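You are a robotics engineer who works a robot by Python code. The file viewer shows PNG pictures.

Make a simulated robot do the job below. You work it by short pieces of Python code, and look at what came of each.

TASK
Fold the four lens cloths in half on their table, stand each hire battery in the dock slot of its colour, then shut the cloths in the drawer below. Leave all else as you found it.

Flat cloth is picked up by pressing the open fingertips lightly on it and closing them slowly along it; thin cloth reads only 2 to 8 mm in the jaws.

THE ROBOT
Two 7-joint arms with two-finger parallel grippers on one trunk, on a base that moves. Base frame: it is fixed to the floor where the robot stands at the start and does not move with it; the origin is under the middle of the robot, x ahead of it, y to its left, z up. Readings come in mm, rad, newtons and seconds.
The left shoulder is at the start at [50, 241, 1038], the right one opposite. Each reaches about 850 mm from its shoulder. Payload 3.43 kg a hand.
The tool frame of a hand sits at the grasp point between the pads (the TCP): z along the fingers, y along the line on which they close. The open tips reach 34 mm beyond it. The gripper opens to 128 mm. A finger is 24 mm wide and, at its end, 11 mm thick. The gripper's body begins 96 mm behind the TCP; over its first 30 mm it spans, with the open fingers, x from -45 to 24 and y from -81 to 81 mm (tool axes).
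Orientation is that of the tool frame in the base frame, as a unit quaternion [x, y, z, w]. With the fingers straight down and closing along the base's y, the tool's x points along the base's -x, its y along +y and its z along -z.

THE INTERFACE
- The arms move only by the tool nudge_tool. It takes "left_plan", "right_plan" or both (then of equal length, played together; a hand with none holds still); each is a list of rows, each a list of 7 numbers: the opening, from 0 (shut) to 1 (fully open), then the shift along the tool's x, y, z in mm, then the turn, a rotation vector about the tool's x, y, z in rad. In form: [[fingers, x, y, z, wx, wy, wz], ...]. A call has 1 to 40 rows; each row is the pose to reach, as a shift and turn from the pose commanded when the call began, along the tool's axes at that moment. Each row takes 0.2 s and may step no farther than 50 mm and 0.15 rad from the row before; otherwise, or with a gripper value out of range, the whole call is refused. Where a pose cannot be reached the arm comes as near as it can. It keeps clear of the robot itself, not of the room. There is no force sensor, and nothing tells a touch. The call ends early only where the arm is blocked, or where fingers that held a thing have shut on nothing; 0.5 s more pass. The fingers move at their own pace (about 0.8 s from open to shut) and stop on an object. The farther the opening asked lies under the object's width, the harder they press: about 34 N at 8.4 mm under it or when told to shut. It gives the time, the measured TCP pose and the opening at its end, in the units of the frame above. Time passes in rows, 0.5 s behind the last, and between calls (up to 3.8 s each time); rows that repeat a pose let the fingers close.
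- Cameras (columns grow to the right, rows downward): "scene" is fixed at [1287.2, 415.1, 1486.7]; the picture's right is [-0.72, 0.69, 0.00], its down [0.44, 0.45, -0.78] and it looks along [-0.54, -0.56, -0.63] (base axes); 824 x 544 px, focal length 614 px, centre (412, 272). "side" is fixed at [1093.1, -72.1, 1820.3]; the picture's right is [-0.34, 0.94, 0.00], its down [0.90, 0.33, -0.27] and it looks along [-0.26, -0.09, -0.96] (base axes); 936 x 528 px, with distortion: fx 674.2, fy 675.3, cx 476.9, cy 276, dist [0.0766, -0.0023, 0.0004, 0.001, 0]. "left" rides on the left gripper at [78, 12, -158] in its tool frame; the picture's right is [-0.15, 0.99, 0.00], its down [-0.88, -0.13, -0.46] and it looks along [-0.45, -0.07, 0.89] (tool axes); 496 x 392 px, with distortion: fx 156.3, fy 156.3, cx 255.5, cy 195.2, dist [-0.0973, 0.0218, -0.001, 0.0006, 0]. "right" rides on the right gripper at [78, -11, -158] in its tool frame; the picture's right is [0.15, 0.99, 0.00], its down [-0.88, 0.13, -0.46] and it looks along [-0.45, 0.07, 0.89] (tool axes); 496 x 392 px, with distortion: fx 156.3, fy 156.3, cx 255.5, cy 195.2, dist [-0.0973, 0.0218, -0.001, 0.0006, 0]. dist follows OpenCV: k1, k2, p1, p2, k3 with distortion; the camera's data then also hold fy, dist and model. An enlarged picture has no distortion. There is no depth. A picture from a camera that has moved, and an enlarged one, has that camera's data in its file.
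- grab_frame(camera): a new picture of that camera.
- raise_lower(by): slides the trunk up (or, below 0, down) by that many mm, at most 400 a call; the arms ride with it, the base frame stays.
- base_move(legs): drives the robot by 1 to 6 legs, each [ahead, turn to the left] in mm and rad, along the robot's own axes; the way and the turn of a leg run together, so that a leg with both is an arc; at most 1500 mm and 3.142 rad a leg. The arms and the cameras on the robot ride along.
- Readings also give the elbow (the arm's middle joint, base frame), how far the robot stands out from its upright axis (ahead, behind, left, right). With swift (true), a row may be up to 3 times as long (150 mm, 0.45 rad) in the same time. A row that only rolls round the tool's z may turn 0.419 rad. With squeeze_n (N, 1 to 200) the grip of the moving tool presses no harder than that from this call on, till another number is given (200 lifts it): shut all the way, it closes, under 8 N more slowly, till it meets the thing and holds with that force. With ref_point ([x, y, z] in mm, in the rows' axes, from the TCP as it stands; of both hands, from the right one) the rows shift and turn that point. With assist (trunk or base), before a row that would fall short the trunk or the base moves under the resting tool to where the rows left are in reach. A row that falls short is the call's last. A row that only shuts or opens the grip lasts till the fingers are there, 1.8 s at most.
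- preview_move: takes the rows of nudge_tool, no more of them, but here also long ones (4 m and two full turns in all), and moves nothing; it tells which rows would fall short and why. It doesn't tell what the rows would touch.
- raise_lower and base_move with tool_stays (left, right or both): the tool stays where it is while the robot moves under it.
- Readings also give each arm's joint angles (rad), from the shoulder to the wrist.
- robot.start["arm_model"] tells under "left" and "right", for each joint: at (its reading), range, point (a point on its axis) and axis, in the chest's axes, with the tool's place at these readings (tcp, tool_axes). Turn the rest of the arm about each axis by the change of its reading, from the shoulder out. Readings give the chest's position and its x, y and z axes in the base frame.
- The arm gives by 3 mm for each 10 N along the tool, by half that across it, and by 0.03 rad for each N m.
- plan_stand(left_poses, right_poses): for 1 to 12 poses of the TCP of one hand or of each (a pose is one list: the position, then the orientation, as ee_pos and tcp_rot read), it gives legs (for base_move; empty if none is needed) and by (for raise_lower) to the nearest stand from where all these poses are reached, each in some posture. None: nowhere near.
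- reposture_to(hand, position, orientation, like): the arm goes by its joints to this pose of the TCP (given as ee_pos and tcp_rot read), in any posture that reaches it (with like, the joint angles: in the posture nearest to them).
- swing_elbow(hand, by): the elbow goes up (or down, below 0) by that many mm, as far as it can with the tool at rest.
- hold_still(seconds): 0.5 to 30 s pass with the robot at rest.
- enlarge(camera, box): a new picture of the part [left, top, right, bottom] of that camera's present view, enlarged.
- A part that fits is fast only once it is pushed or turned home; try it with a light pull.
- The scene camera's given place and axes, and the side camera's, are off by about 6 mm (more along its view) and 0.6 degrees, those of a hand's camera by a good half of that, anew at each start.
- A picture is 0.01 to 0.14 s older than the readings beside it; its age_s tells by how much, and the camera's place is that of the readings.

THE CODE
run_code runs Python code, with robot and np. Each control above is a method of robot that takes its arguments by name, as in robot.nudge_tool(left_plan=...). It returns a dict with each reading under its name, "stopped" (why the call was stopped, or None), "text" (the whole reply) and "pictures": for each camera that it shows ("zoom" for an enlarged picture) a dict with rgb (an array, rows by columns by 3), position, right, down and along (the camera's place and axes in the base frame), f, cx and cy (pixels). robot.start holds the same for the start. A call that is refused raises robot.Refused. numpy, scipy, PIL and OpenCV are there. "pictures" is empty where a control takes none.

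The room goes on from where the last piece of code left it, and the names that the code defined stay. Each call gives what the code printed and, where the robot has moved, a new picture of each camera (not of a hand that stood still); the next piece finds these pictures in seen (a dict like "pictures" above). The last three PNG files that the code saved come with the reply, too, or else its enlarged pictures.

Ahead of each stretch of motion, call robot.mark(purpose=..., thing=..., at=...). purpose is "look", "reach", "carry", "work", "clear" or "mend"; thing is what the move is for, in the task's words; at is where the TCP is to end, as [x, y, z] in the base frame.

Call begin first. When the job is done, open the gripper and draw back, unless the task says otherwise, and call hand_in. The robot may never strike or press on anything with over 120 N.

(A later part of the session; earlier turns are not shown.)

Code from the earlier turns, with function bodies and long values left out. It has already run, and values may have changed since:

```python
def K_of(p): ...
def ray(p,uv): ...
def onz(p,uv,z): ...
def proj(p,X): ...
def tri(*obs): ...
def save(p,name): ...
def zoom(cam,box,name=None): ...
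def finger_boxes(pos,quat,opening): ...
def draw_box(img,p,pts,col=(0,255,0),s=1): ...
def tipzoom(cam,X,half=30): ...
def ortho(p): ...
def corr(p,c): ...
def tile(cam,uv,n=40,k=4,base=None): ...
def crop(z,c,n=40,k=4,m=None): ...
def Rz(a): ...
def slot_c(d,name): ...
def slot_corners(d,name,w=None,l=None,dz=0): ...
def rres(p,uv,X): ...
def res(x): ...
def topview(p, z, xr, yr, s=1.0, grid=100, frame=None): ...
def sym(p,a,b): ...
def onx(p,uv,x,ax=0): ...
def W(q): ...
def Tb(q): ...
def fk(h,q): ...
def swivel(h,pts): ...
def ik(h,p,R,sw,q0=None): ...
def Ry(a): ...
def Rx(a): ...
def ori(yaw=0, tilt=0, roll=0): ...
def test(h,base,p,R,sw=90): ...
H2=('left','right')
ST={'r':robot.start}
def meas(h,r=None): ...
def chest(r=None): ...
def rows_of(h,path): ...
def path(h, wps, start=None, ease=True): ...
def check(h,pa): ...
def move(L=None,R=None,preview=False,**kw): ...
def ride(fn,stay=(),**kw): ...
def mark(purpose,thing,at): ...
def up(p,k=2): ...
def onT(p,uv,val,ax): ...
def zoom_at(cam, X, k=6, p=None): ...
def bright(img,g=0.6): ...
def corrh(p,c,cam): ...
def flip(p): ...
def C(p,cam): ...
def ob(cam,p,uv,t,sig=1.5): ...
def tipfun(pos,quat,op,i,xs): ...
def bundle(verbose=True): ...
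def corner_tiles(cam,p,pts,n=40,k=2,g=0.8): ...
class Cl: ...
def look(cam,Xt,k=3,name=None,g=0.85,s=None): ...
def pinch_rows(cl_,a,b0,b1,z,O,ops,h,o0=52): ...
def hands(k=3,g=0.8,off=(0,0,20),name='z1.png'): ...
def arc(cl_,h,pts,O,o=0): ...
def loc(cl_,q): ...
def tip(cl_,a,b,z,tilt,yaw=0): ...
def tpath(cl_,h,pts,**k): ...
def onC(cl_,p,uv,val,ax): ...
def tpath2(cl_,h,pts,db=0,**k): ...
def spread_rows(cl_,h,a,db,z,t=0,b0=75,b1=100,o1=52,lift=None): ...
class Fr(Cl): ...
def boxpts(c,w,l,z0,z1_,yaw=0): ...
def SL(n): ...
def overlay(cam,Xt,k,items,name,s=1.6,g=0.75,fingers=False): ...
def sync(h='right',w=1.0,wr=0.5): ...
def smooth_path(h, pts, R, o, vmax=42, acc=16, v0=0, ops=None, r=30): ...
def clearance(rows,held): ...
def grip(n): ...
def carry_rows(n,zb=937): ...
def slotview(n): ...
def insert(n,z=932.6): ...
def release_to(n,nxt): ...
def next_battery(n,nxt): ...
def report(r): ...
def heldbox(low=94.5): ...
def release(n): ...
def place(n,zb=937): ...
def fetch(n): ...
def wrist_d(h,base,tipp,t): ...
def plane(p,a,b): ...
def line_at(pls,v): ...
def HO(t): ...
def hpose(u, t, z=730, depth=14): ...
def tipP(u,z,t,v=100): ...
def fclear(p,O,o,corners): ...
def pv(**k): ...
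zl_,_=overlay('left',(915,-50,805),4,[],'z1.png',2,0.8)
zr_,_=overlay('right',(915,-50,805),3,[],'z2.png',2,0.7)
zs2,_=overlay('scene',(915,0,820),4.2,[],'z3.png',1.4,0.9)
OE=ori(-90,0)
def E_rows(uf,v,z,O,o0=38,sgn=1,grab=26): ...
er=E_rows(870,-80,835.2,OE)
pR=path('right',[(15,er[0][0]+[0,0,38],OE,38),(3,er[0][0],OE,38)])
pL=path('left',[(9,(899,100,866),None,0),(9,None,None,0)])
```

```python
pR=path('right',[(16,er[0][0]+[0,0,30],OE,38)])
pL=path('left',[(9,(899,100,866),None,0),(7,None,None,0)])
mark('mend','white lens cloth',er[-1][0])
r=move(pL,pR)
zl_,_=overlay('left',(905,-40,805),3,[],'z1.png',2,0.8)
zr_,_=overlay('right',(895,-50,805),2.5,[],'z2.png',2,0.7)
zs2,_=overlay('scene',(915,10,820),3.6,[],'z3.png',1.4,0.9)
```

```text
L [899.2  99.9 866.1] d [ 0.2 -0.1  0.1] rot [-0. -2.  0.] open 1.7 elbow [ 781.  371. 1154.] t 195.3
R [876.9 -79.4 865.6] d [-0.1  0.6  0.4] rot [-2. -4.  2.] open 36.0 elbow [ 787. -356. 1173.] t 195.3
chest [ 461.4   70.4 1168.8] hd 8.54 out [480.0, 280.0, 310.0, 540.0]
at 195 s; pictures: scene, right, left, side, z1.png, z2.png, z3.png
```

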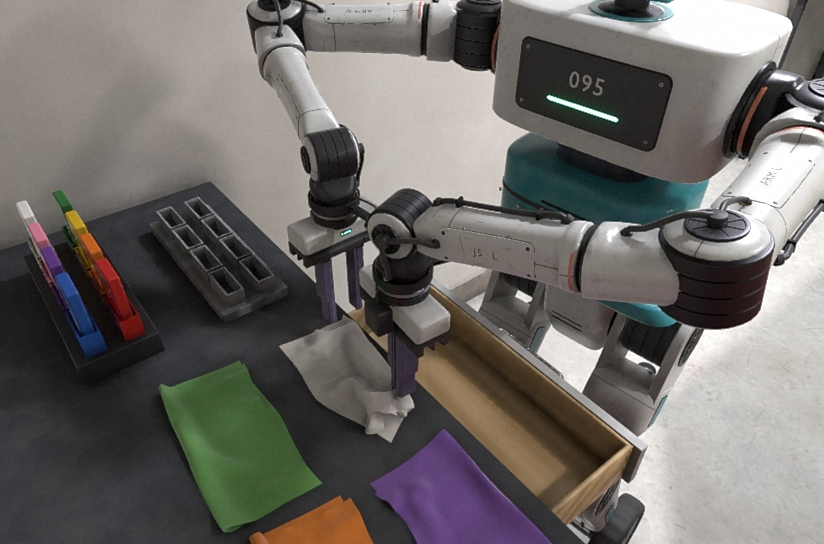

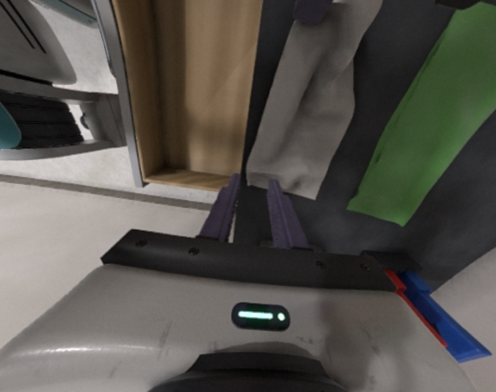

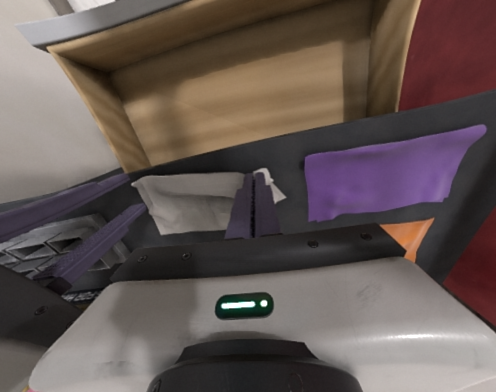

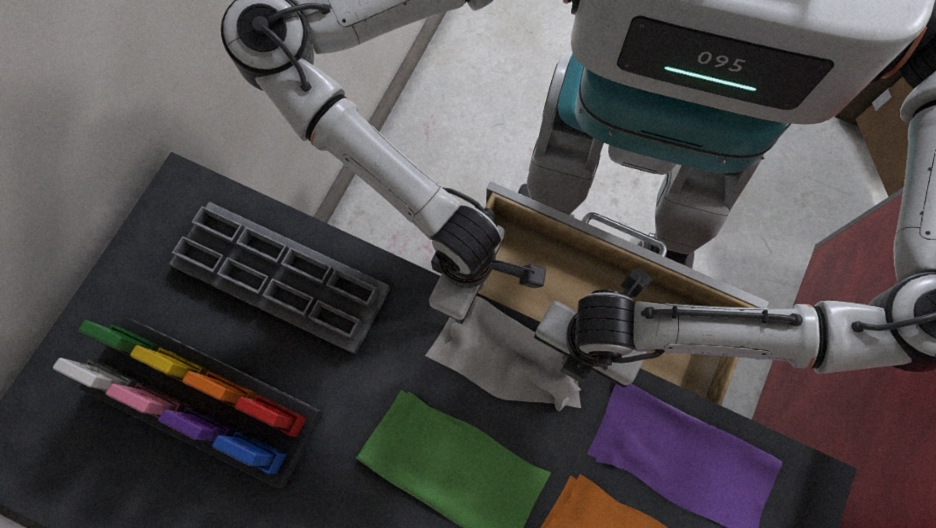

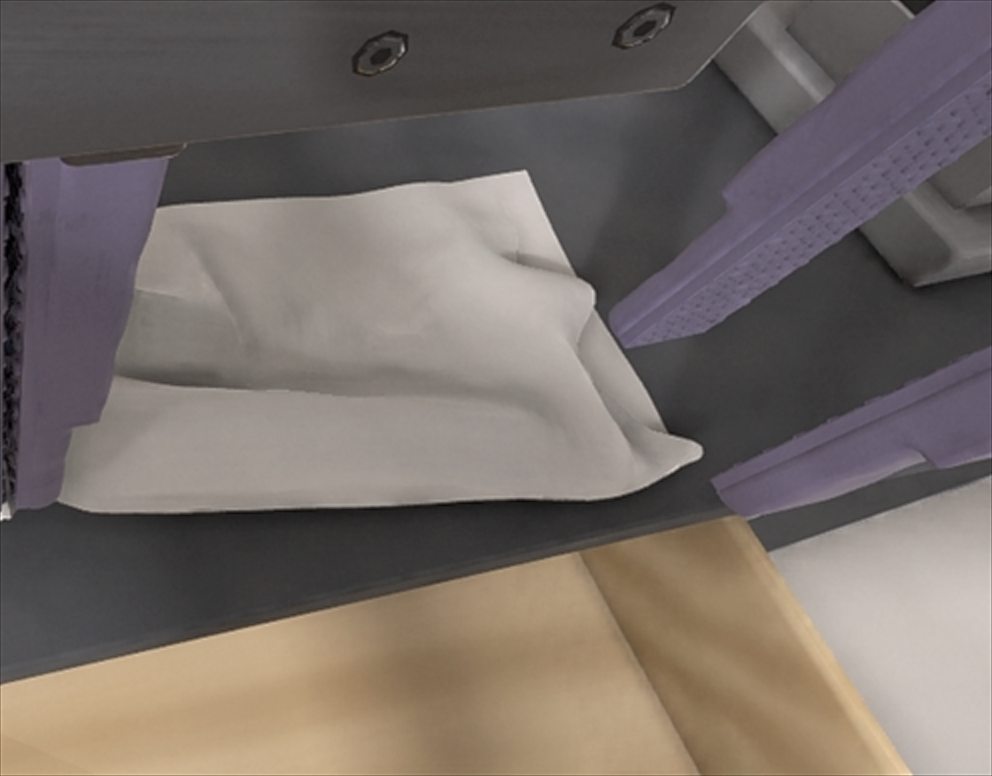

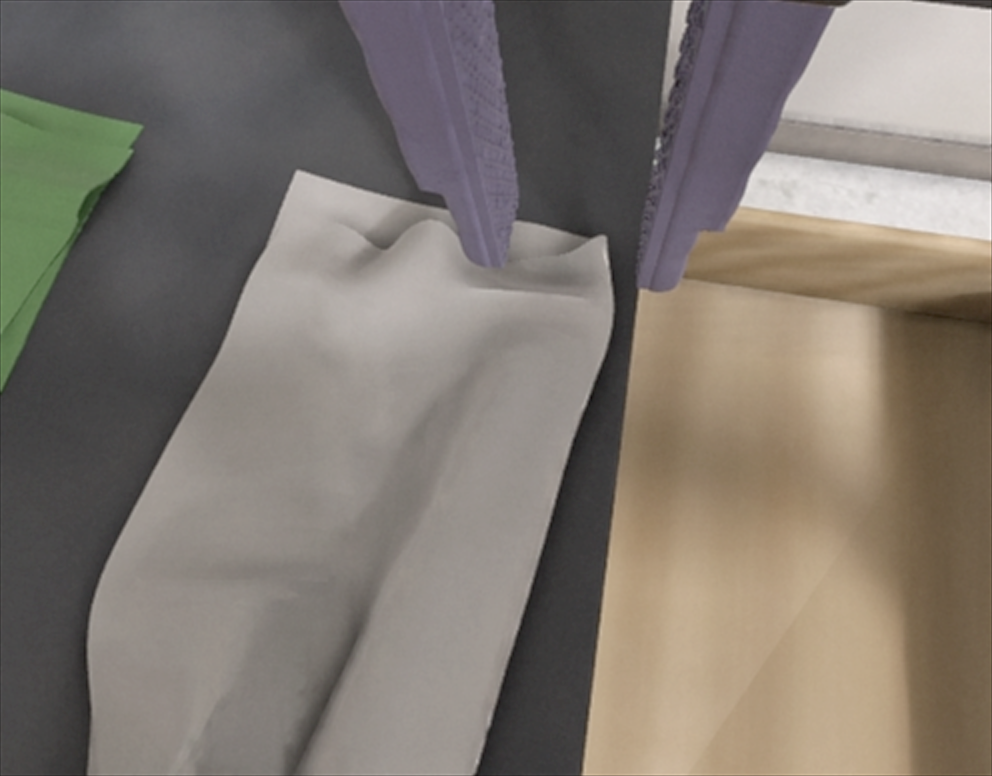

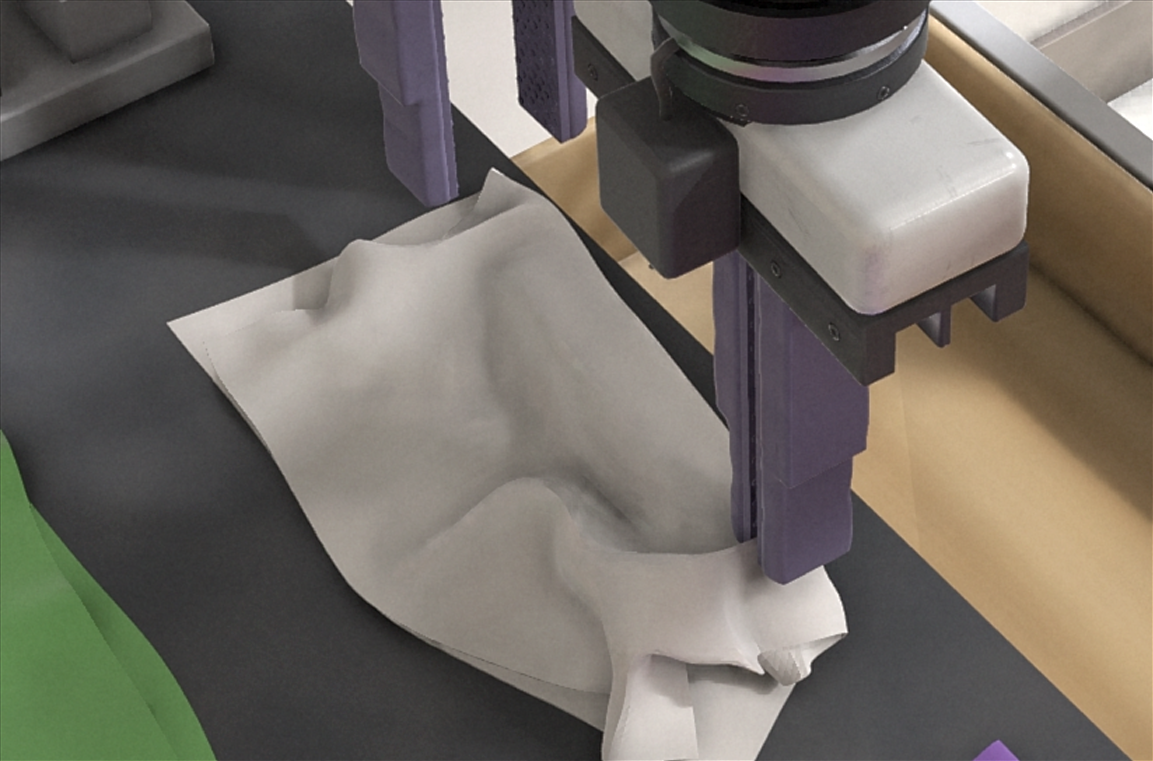

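```python
er=E_rows(870,-78.5,835.0,OE)
r=move(R=path('right',[(3,er[0][0],OE,38)]))
r=move(R=er[1:]+[er[-1]])
zr_,_=overlay('right',(895,-70,805),3.5,[],'z2.png',2,0.7)
zl_,_=overlay('left',(905,-40,805),3,[],'z1.png',2,0.8)
```

```text
L [899.2 100.  865.9] d [ 0.2 -0.  -0.1] rot [-0. -2. -2.] open 1.7 elbow [ 780.  371. 1155.] t 196.4
R [876.7 -78.3 835.6] d [-0.3  0.2  0.6] rot [-2. -4. -1.] open 36.0 elbow [ 792. -351. 1162.] t 196.4
chest [ 461.2   70.4 1170.7] hd 8.54 out [480.0, 280.0, 310.0, 530.0]
L [899.   99.9 866.1] d [ 0.  -0.1  0.1] rot [-0. -2.  0.] open 1.7 elbow [ 780.  371. 1155.] t 197.8
R [893.9 -78.3 836. ] d [-0.6  0.2  1. ] rot [ 7.  1. -1.] open 2.3 elbow [ 795. -348. 1161.] t 197.8
chest [ 461.1   70.5 1170.6] hd 8.54 out [480.0, 280.0, 310.0, 530.0]
at 198 s; pictures: scene, right, side, z2.png, z1.png
```

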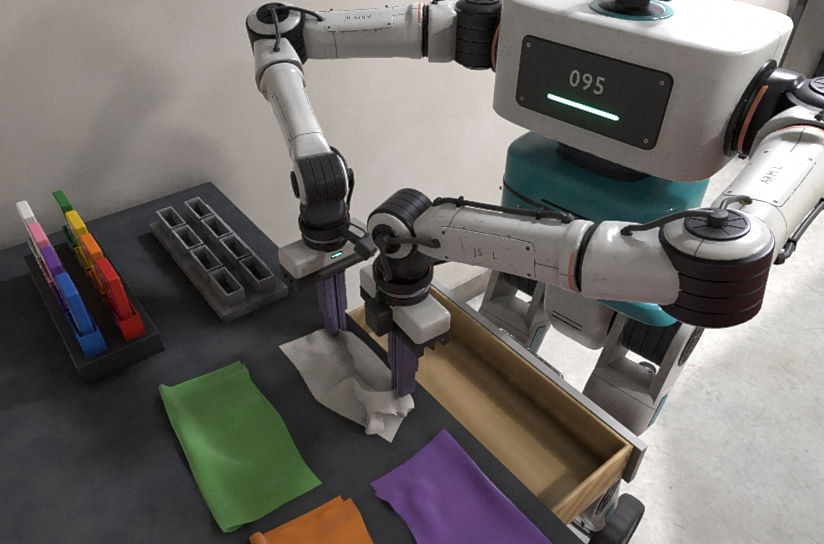

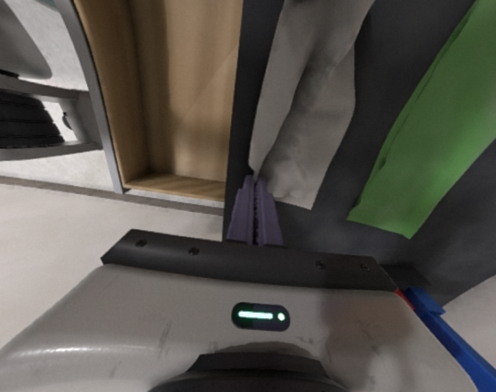

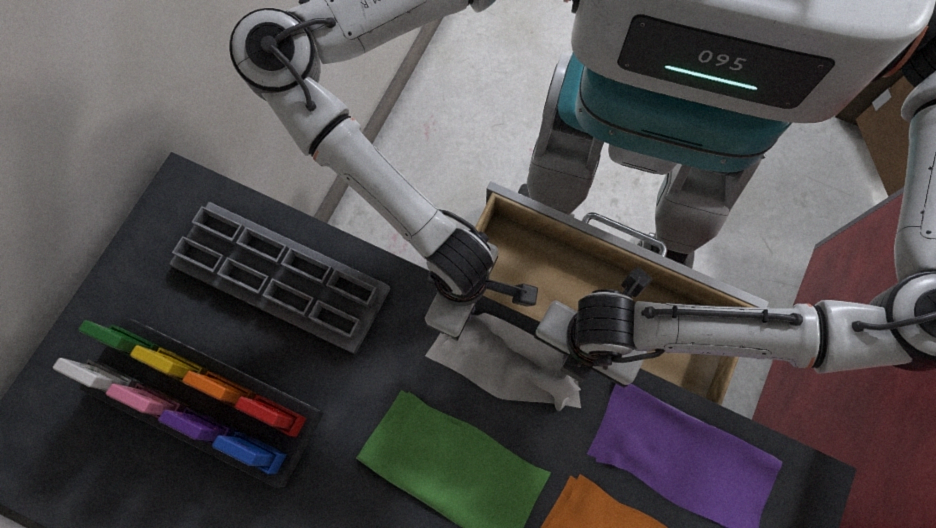

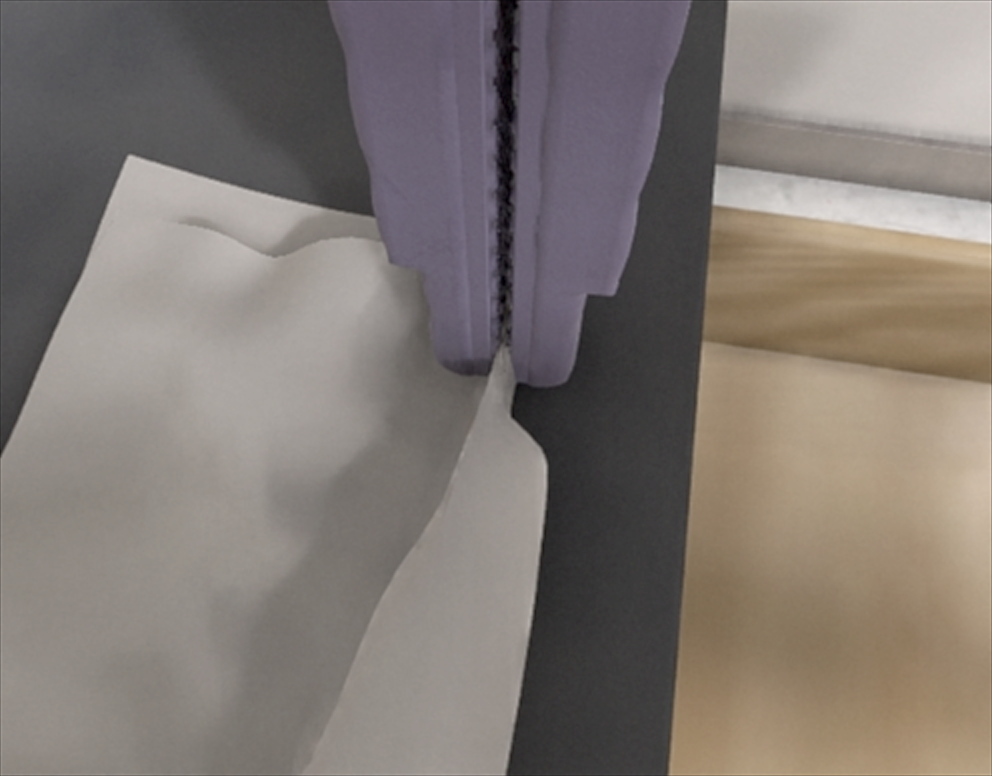

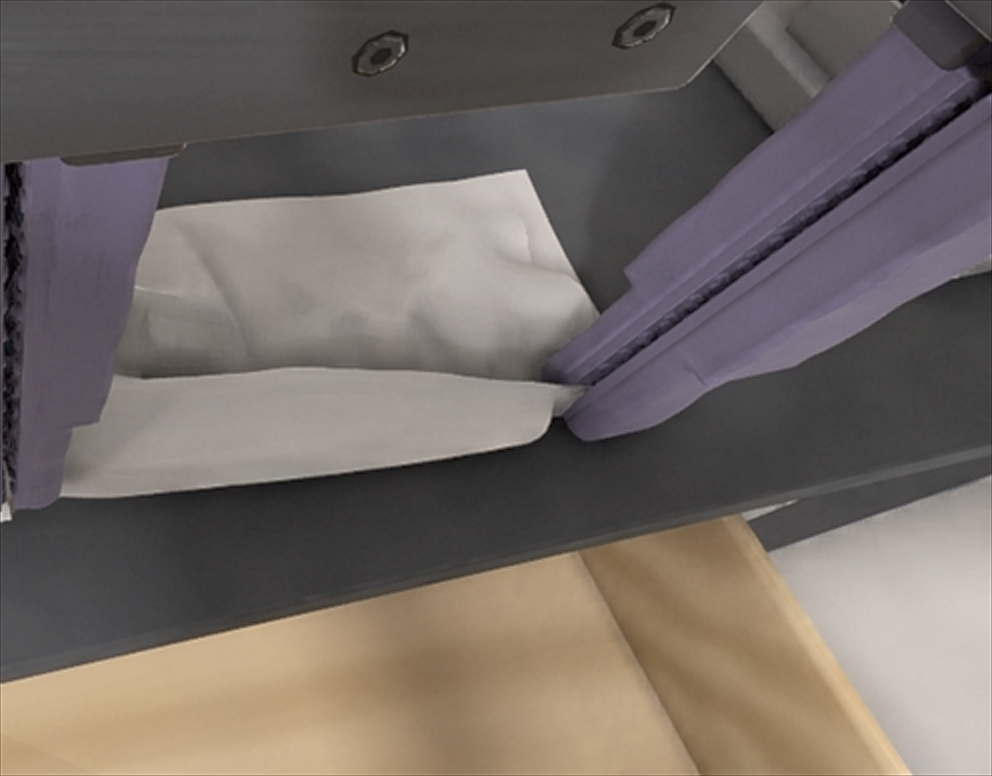

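```python
mark('carry','white lens cloth',(722,179,744))
pL=path('left',[(3,(897,102,885),ori(-3),0),(5,(880,140,965),ori(0),0)])
pR=path('right',[(3,(894,-75,880),OE,0),(5,(884,-38,962),OE,0)])
print(pv(left=pL,right=pR))
r=move(pL,pR)
zs2,_=overlay('scene',(895,50,870),3,[],'z3.png',1.4,0.9)
zl_,_=overlay('left',(895,40,870),2.2,[],'z1.png',1.6,0.8)
zr_,_=overlay('right',(895,40,870),2,[],'z2.png',1.6,0.7)
```

```text
every row is in reach
L [880.3 140.5 965.5] d [0.3 0.5 0.5] rot [-0. -6.  0.] open 1.7 elbow [ 766.  418. 1209.] t 199.8
R [883.9 -37.6 962.1] d [-0.1  0.4  0.1] rot [ 3. -0. -1.] open 2.0 elbow [ 805. -326. 1217.] t 199.8
chest [ 461.4   70.5 1169.8] hd 8.54 out [470.0, 280.0, 350.0, 510.0]
at 202 s; pictures: scene, right, left, side, z3.png, z1.png, z2.png
```

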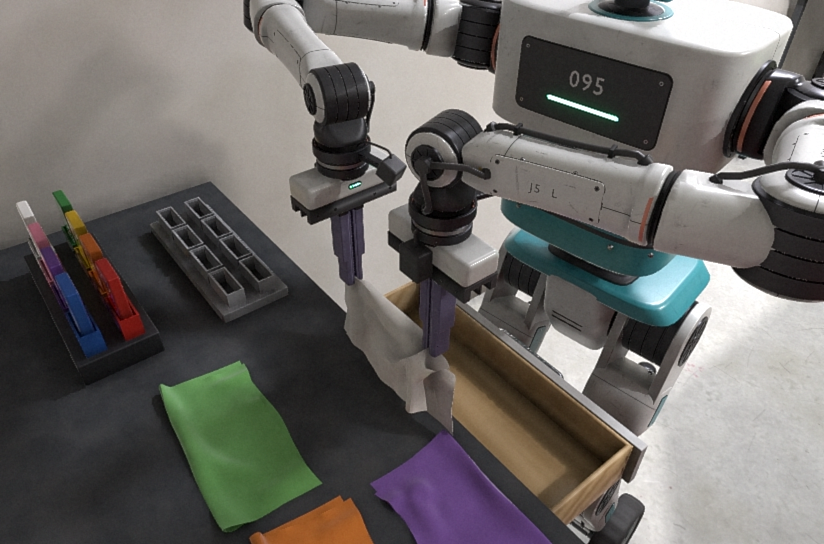

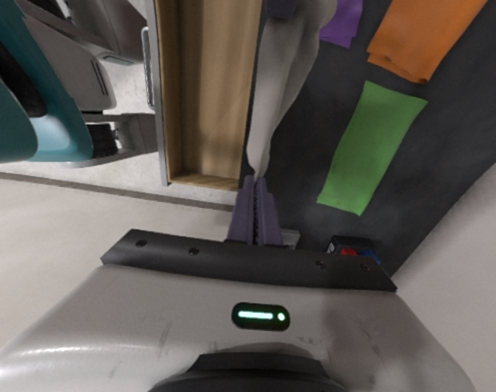

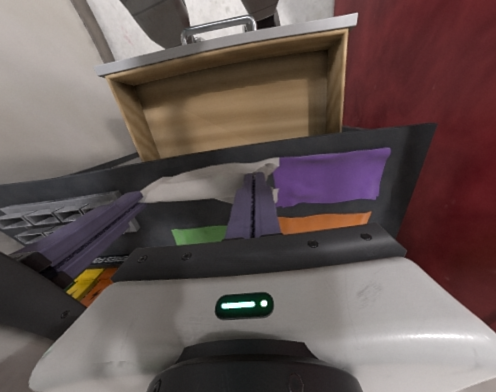

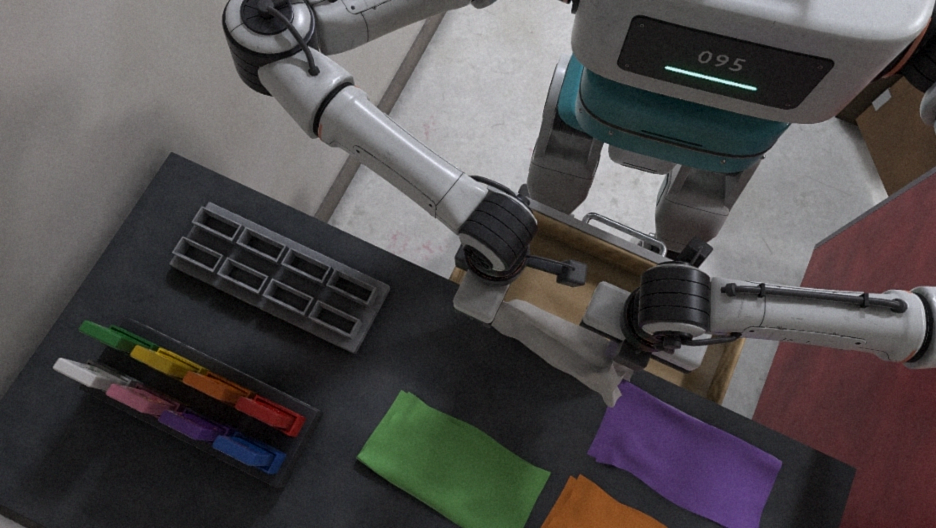

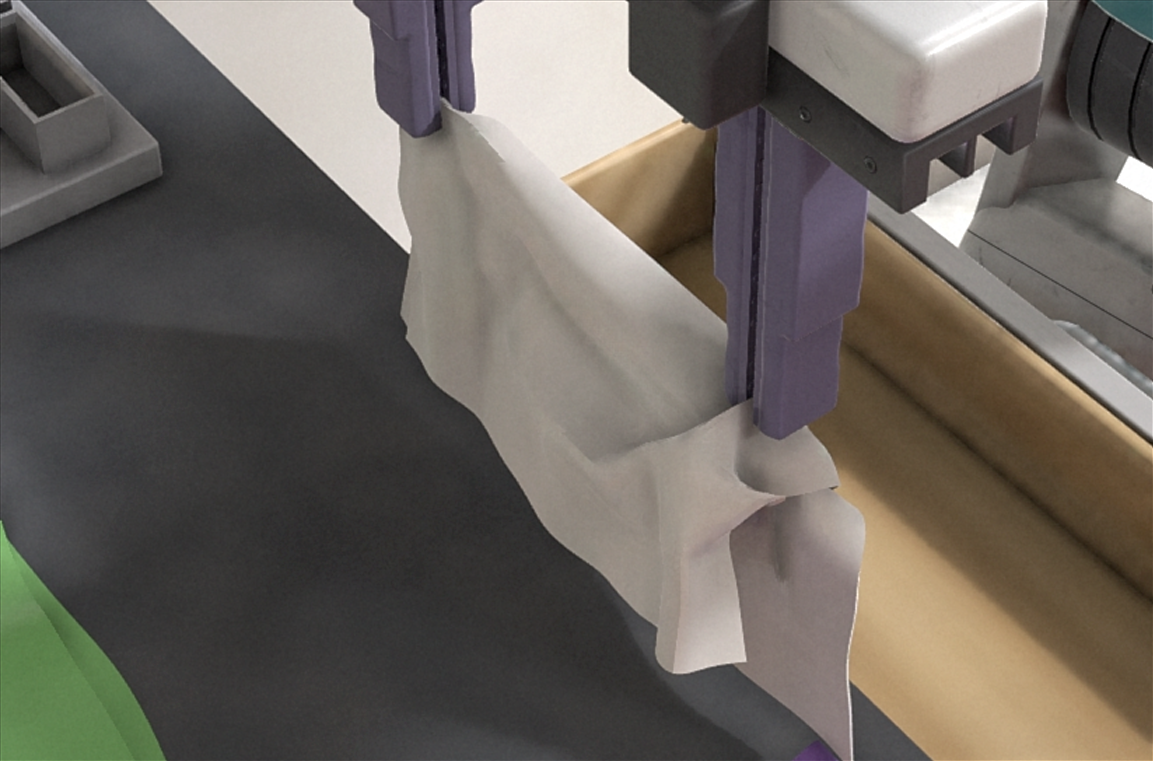

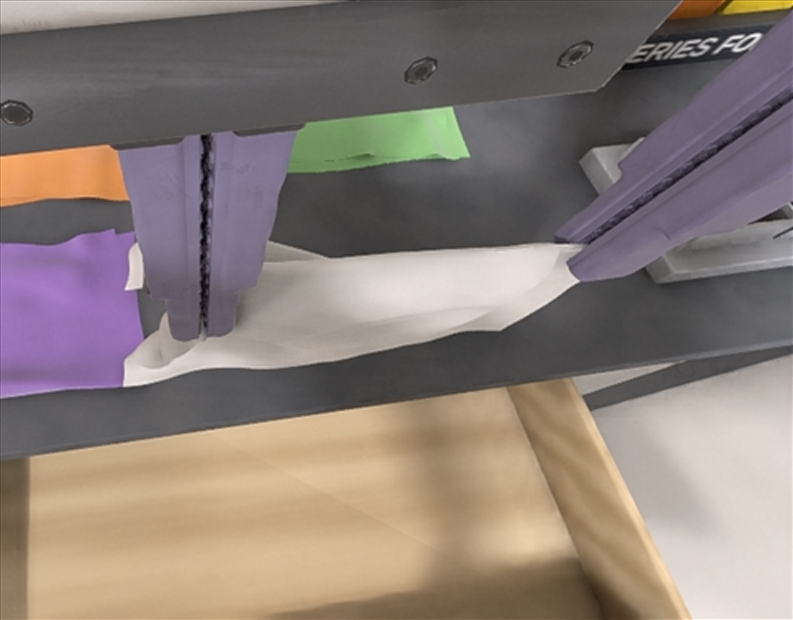

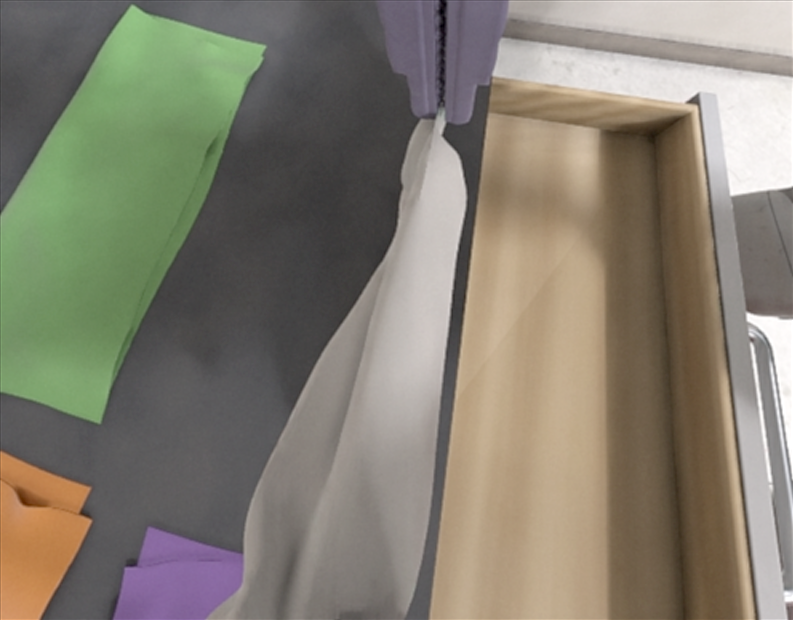

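```python
pts=[(3,838,10,935),(3,820,40,900),(3,829,44,848),(1,818,44,829),(5,728,44,738),(3,710,44,714)]
pL=path('left',[(n,(u,140+dv,zq+34),ori(0),0) for n,u,dv,zq in pts])
pR=path('right',[(n,(u+5,-38+dv,zq+33),OE,0) for n,u,dv,zq in pts])
print(check('left',pL),pv(left=pL,right=pR))
```

```text
(np.float64(29.2), 0.0) every row is in reach
at 202 s; pictures: scene, side
```

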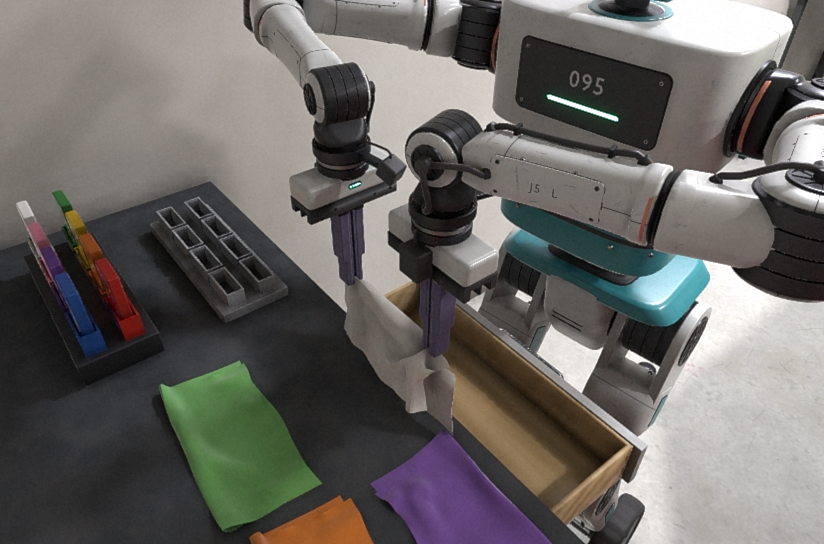

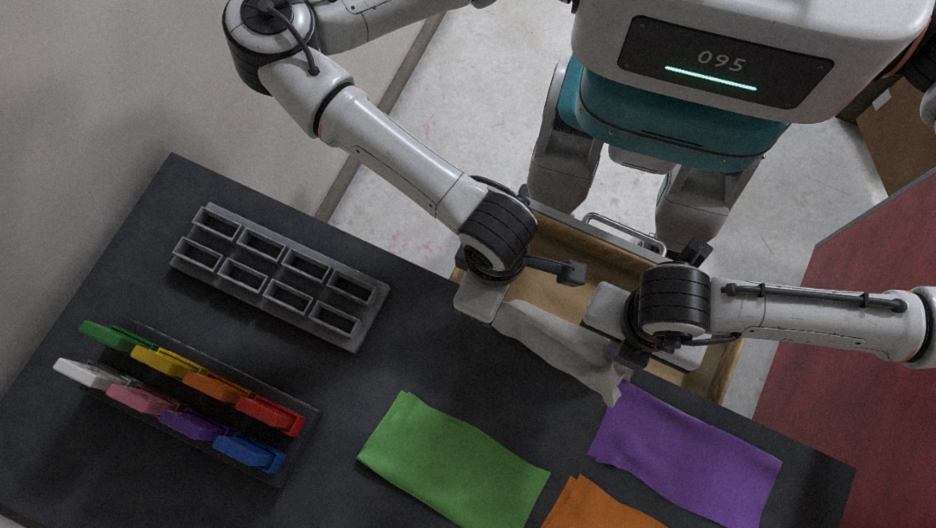

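```python
pts=[(3,826,14,934),(2,800,38,897),(3,828,44,848),(1,819,44,830),(5,728,44,738),(3,710,44,714)]
pL=path('left',[(n,(u,140+dv,zq+34),ori(0),0) for n,u,dv,zq in pts])
pR=path('right',[(n,(u+5,-38+dv,zq+33),OE,0) for n,u,dv,zq in pts])
r=move(pL,pR)
zs2,_=overlay('side',(770,100,720),3,[],'z3.png',1.4,0.7)
zl_,_=overlay('left',(760,100,715),2,[],'z1.png',1.8,0.7)
zr_,_=overlay('right',(760,90,715),1.8,[],'z2.png',1.8,0.7)
```

```text
L [711.  183.6 749.3] d [ 1.  -0.4  1.3] rot [ 2. -6.  0.] open 1.7 elbow [ 733.  466. 1085.] t 205.4
R [715.3   6.  746.4] d [ 0.3 -0.  -0.6] rot [ 3. -0. -1.] open 2.0 elbow [ 832. -250. 1088.] t 205.4
chest [ 461.3   70.5 1170.9] hd 8.54 out [400.0, 280.0, 420.0, 440.0]
at 206 s; pictures: scene, right, left, side, z3.png, z1.png, z2.png
```

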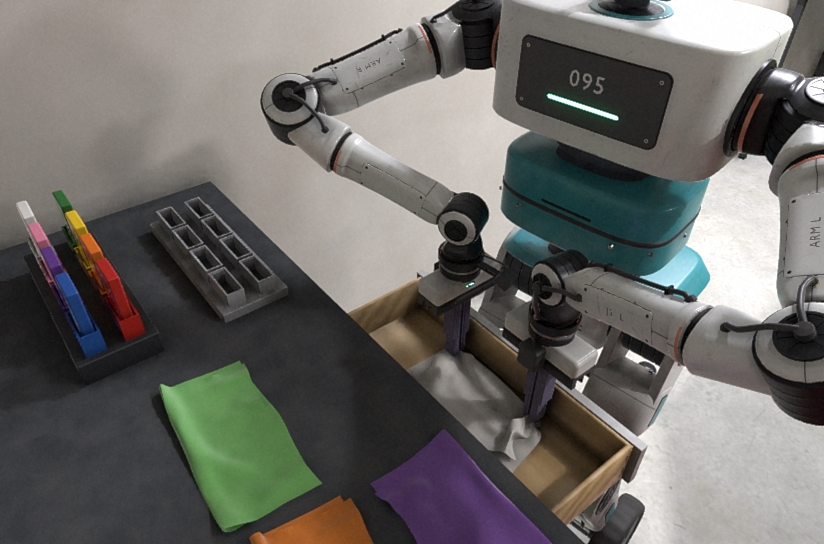

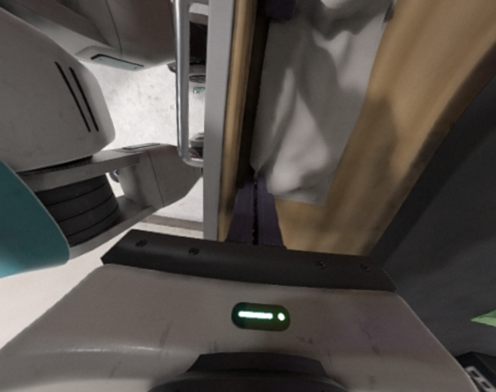

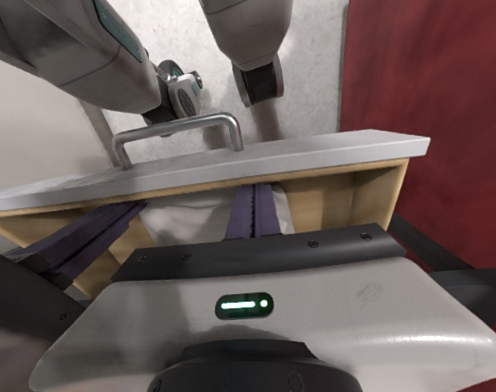

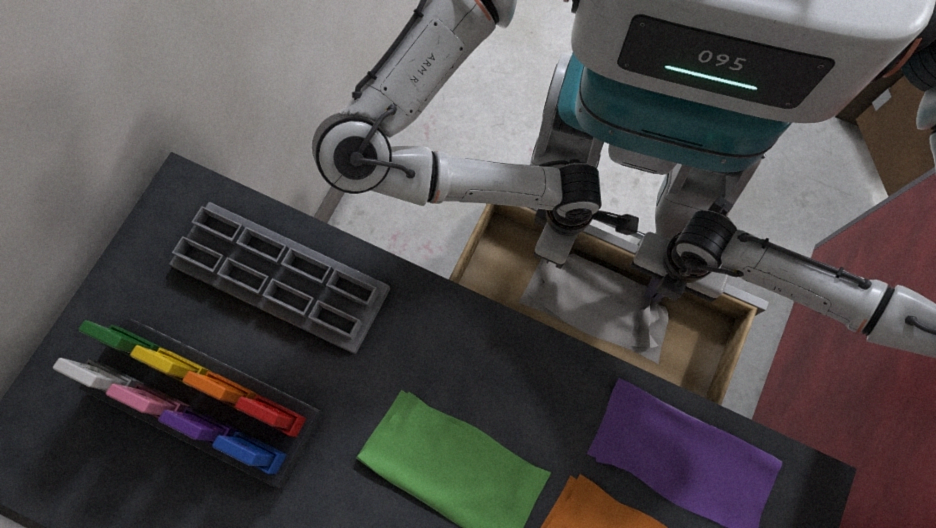

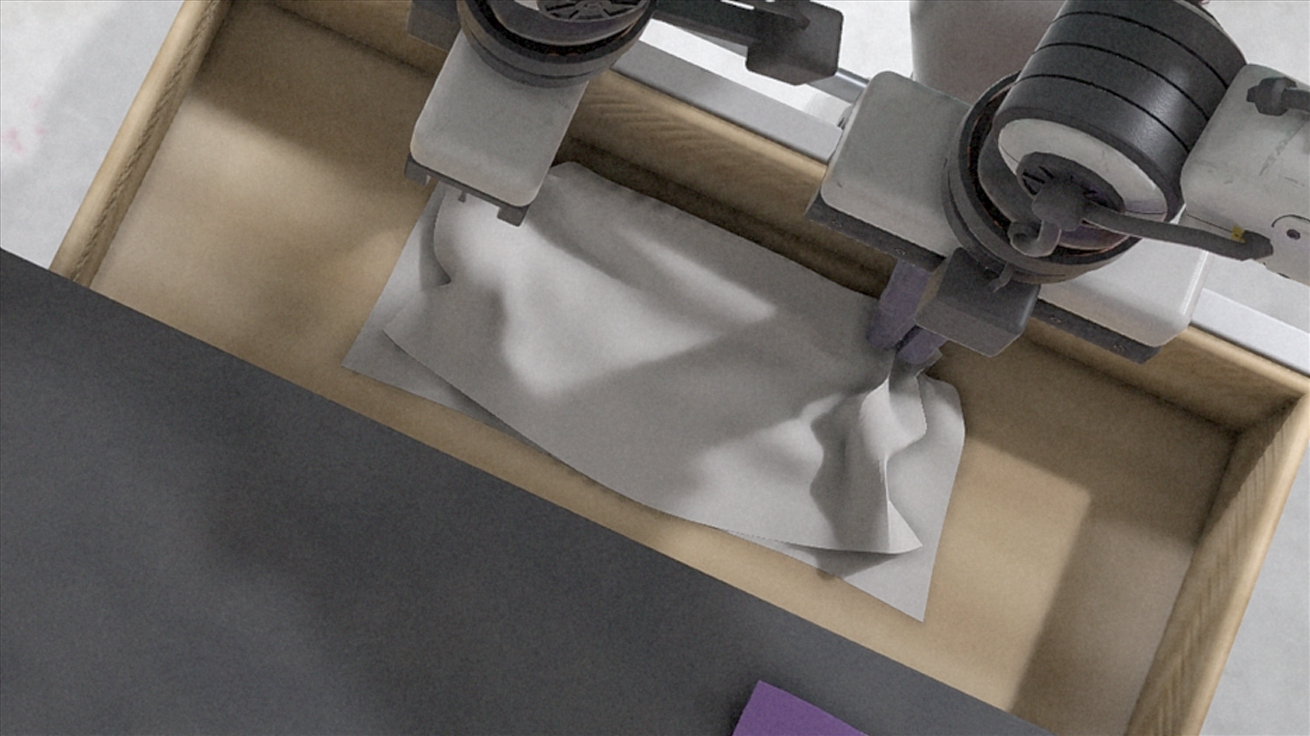

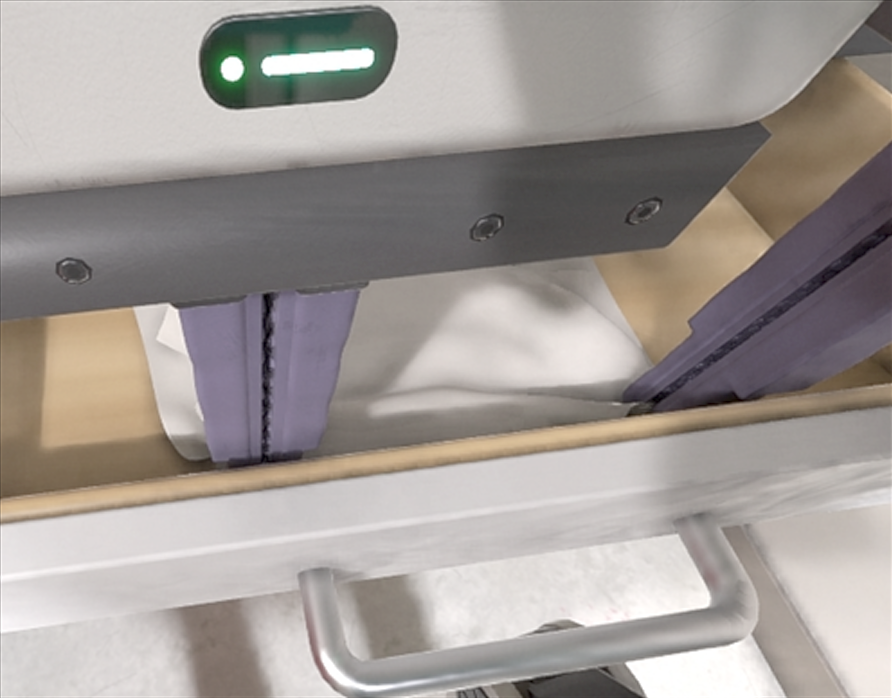

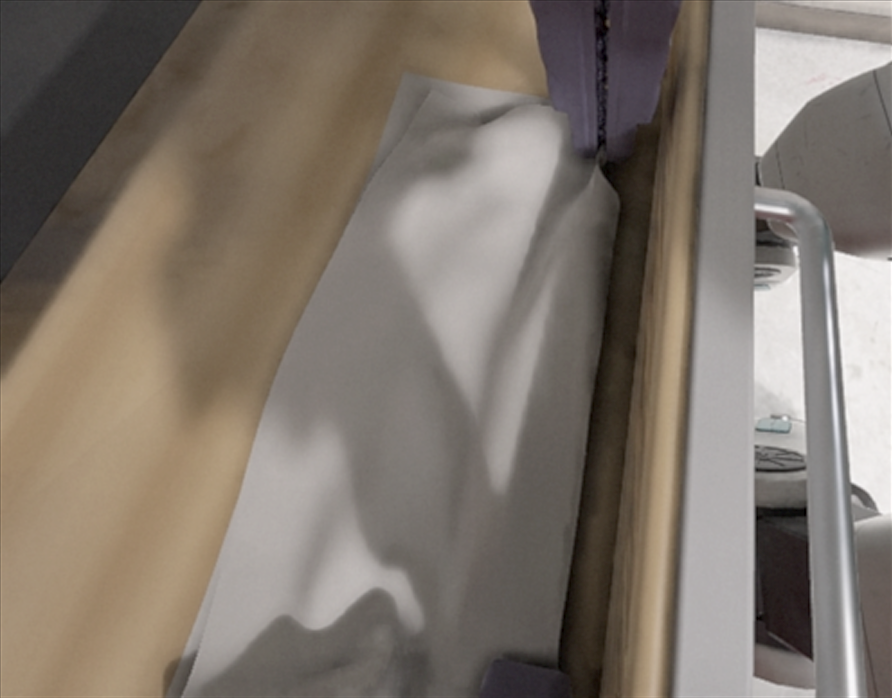

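```python
sync('left',.6,.3)
mark('clear','white lens cloth',(735,208,850))
rl=[(np.array([710,183.5,746.5]),ori(0),0),(np.array([710,183,744]),ori(0),0)]+[(np.array([710,183+25*(o-4)/48,744]),ori(0),o) for o in(14,22,30,38,45,52,52)]
rr=[(np.array([715,6,746.5]),OE,0)]*2+[(np.array([715,6,746.5]),OE,15)]*7
r=move(rl,rr)
pL=path('left',[(3,(714,208,800),None,52),(4,(775,250,875),None,52)])
pR=path('right',[(3,(717,6,800),None,15),(4,(775,30,875),None,22)])
r=move(pL,pR)
zs2,_=overlay('side',(770,100,720),3,[],'z3.png',1.4,0.7)
zl_,_=overlay('left',(760,130,715),2,[],'z1.png',1.8,0.7)
zr_,_=overlay('right',(760,90,715),1.8,[],'z2.png',1.8,0.7)
```

```text
L [709.3 208.2 743.1] d [-0.7  0.2 -0.9] rot [ 0.  0. -2.] open 51.6 elbow [ 722.  487. 1090.] t 207.5
R [715.3   5.7 746.6] d [ 0.3 -0.3  0.1] rot [4. 1. 2.] open 15.1 elbow [ 832. -251. 1088.] t 207.5
chest [ 461.3   70.4 1169.6] hd 8.54 out [390.0, 280.0, 440.0, 440.0]
L [774.2 250.7 874.7] d [-0.8  0.7 -0.3] rot [ 4.  2. -2.] open 51.9 elbow [ 696.  534. 1176.] t 209.3
R [774.9  29.9 875.3] d [-0.1 -0.1  0.3] rot [3. 3. 2.] open 21.2 elbow [ 842. -258. 1171.] t 209.3
chest [ 461.3   70.5 1169.7] hd 8.54 out [390.0, 280.0, 490.0, 440.0]
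at 209 s; pictures: scene, right, left, side, z3.png, z1.png, z2.png
```

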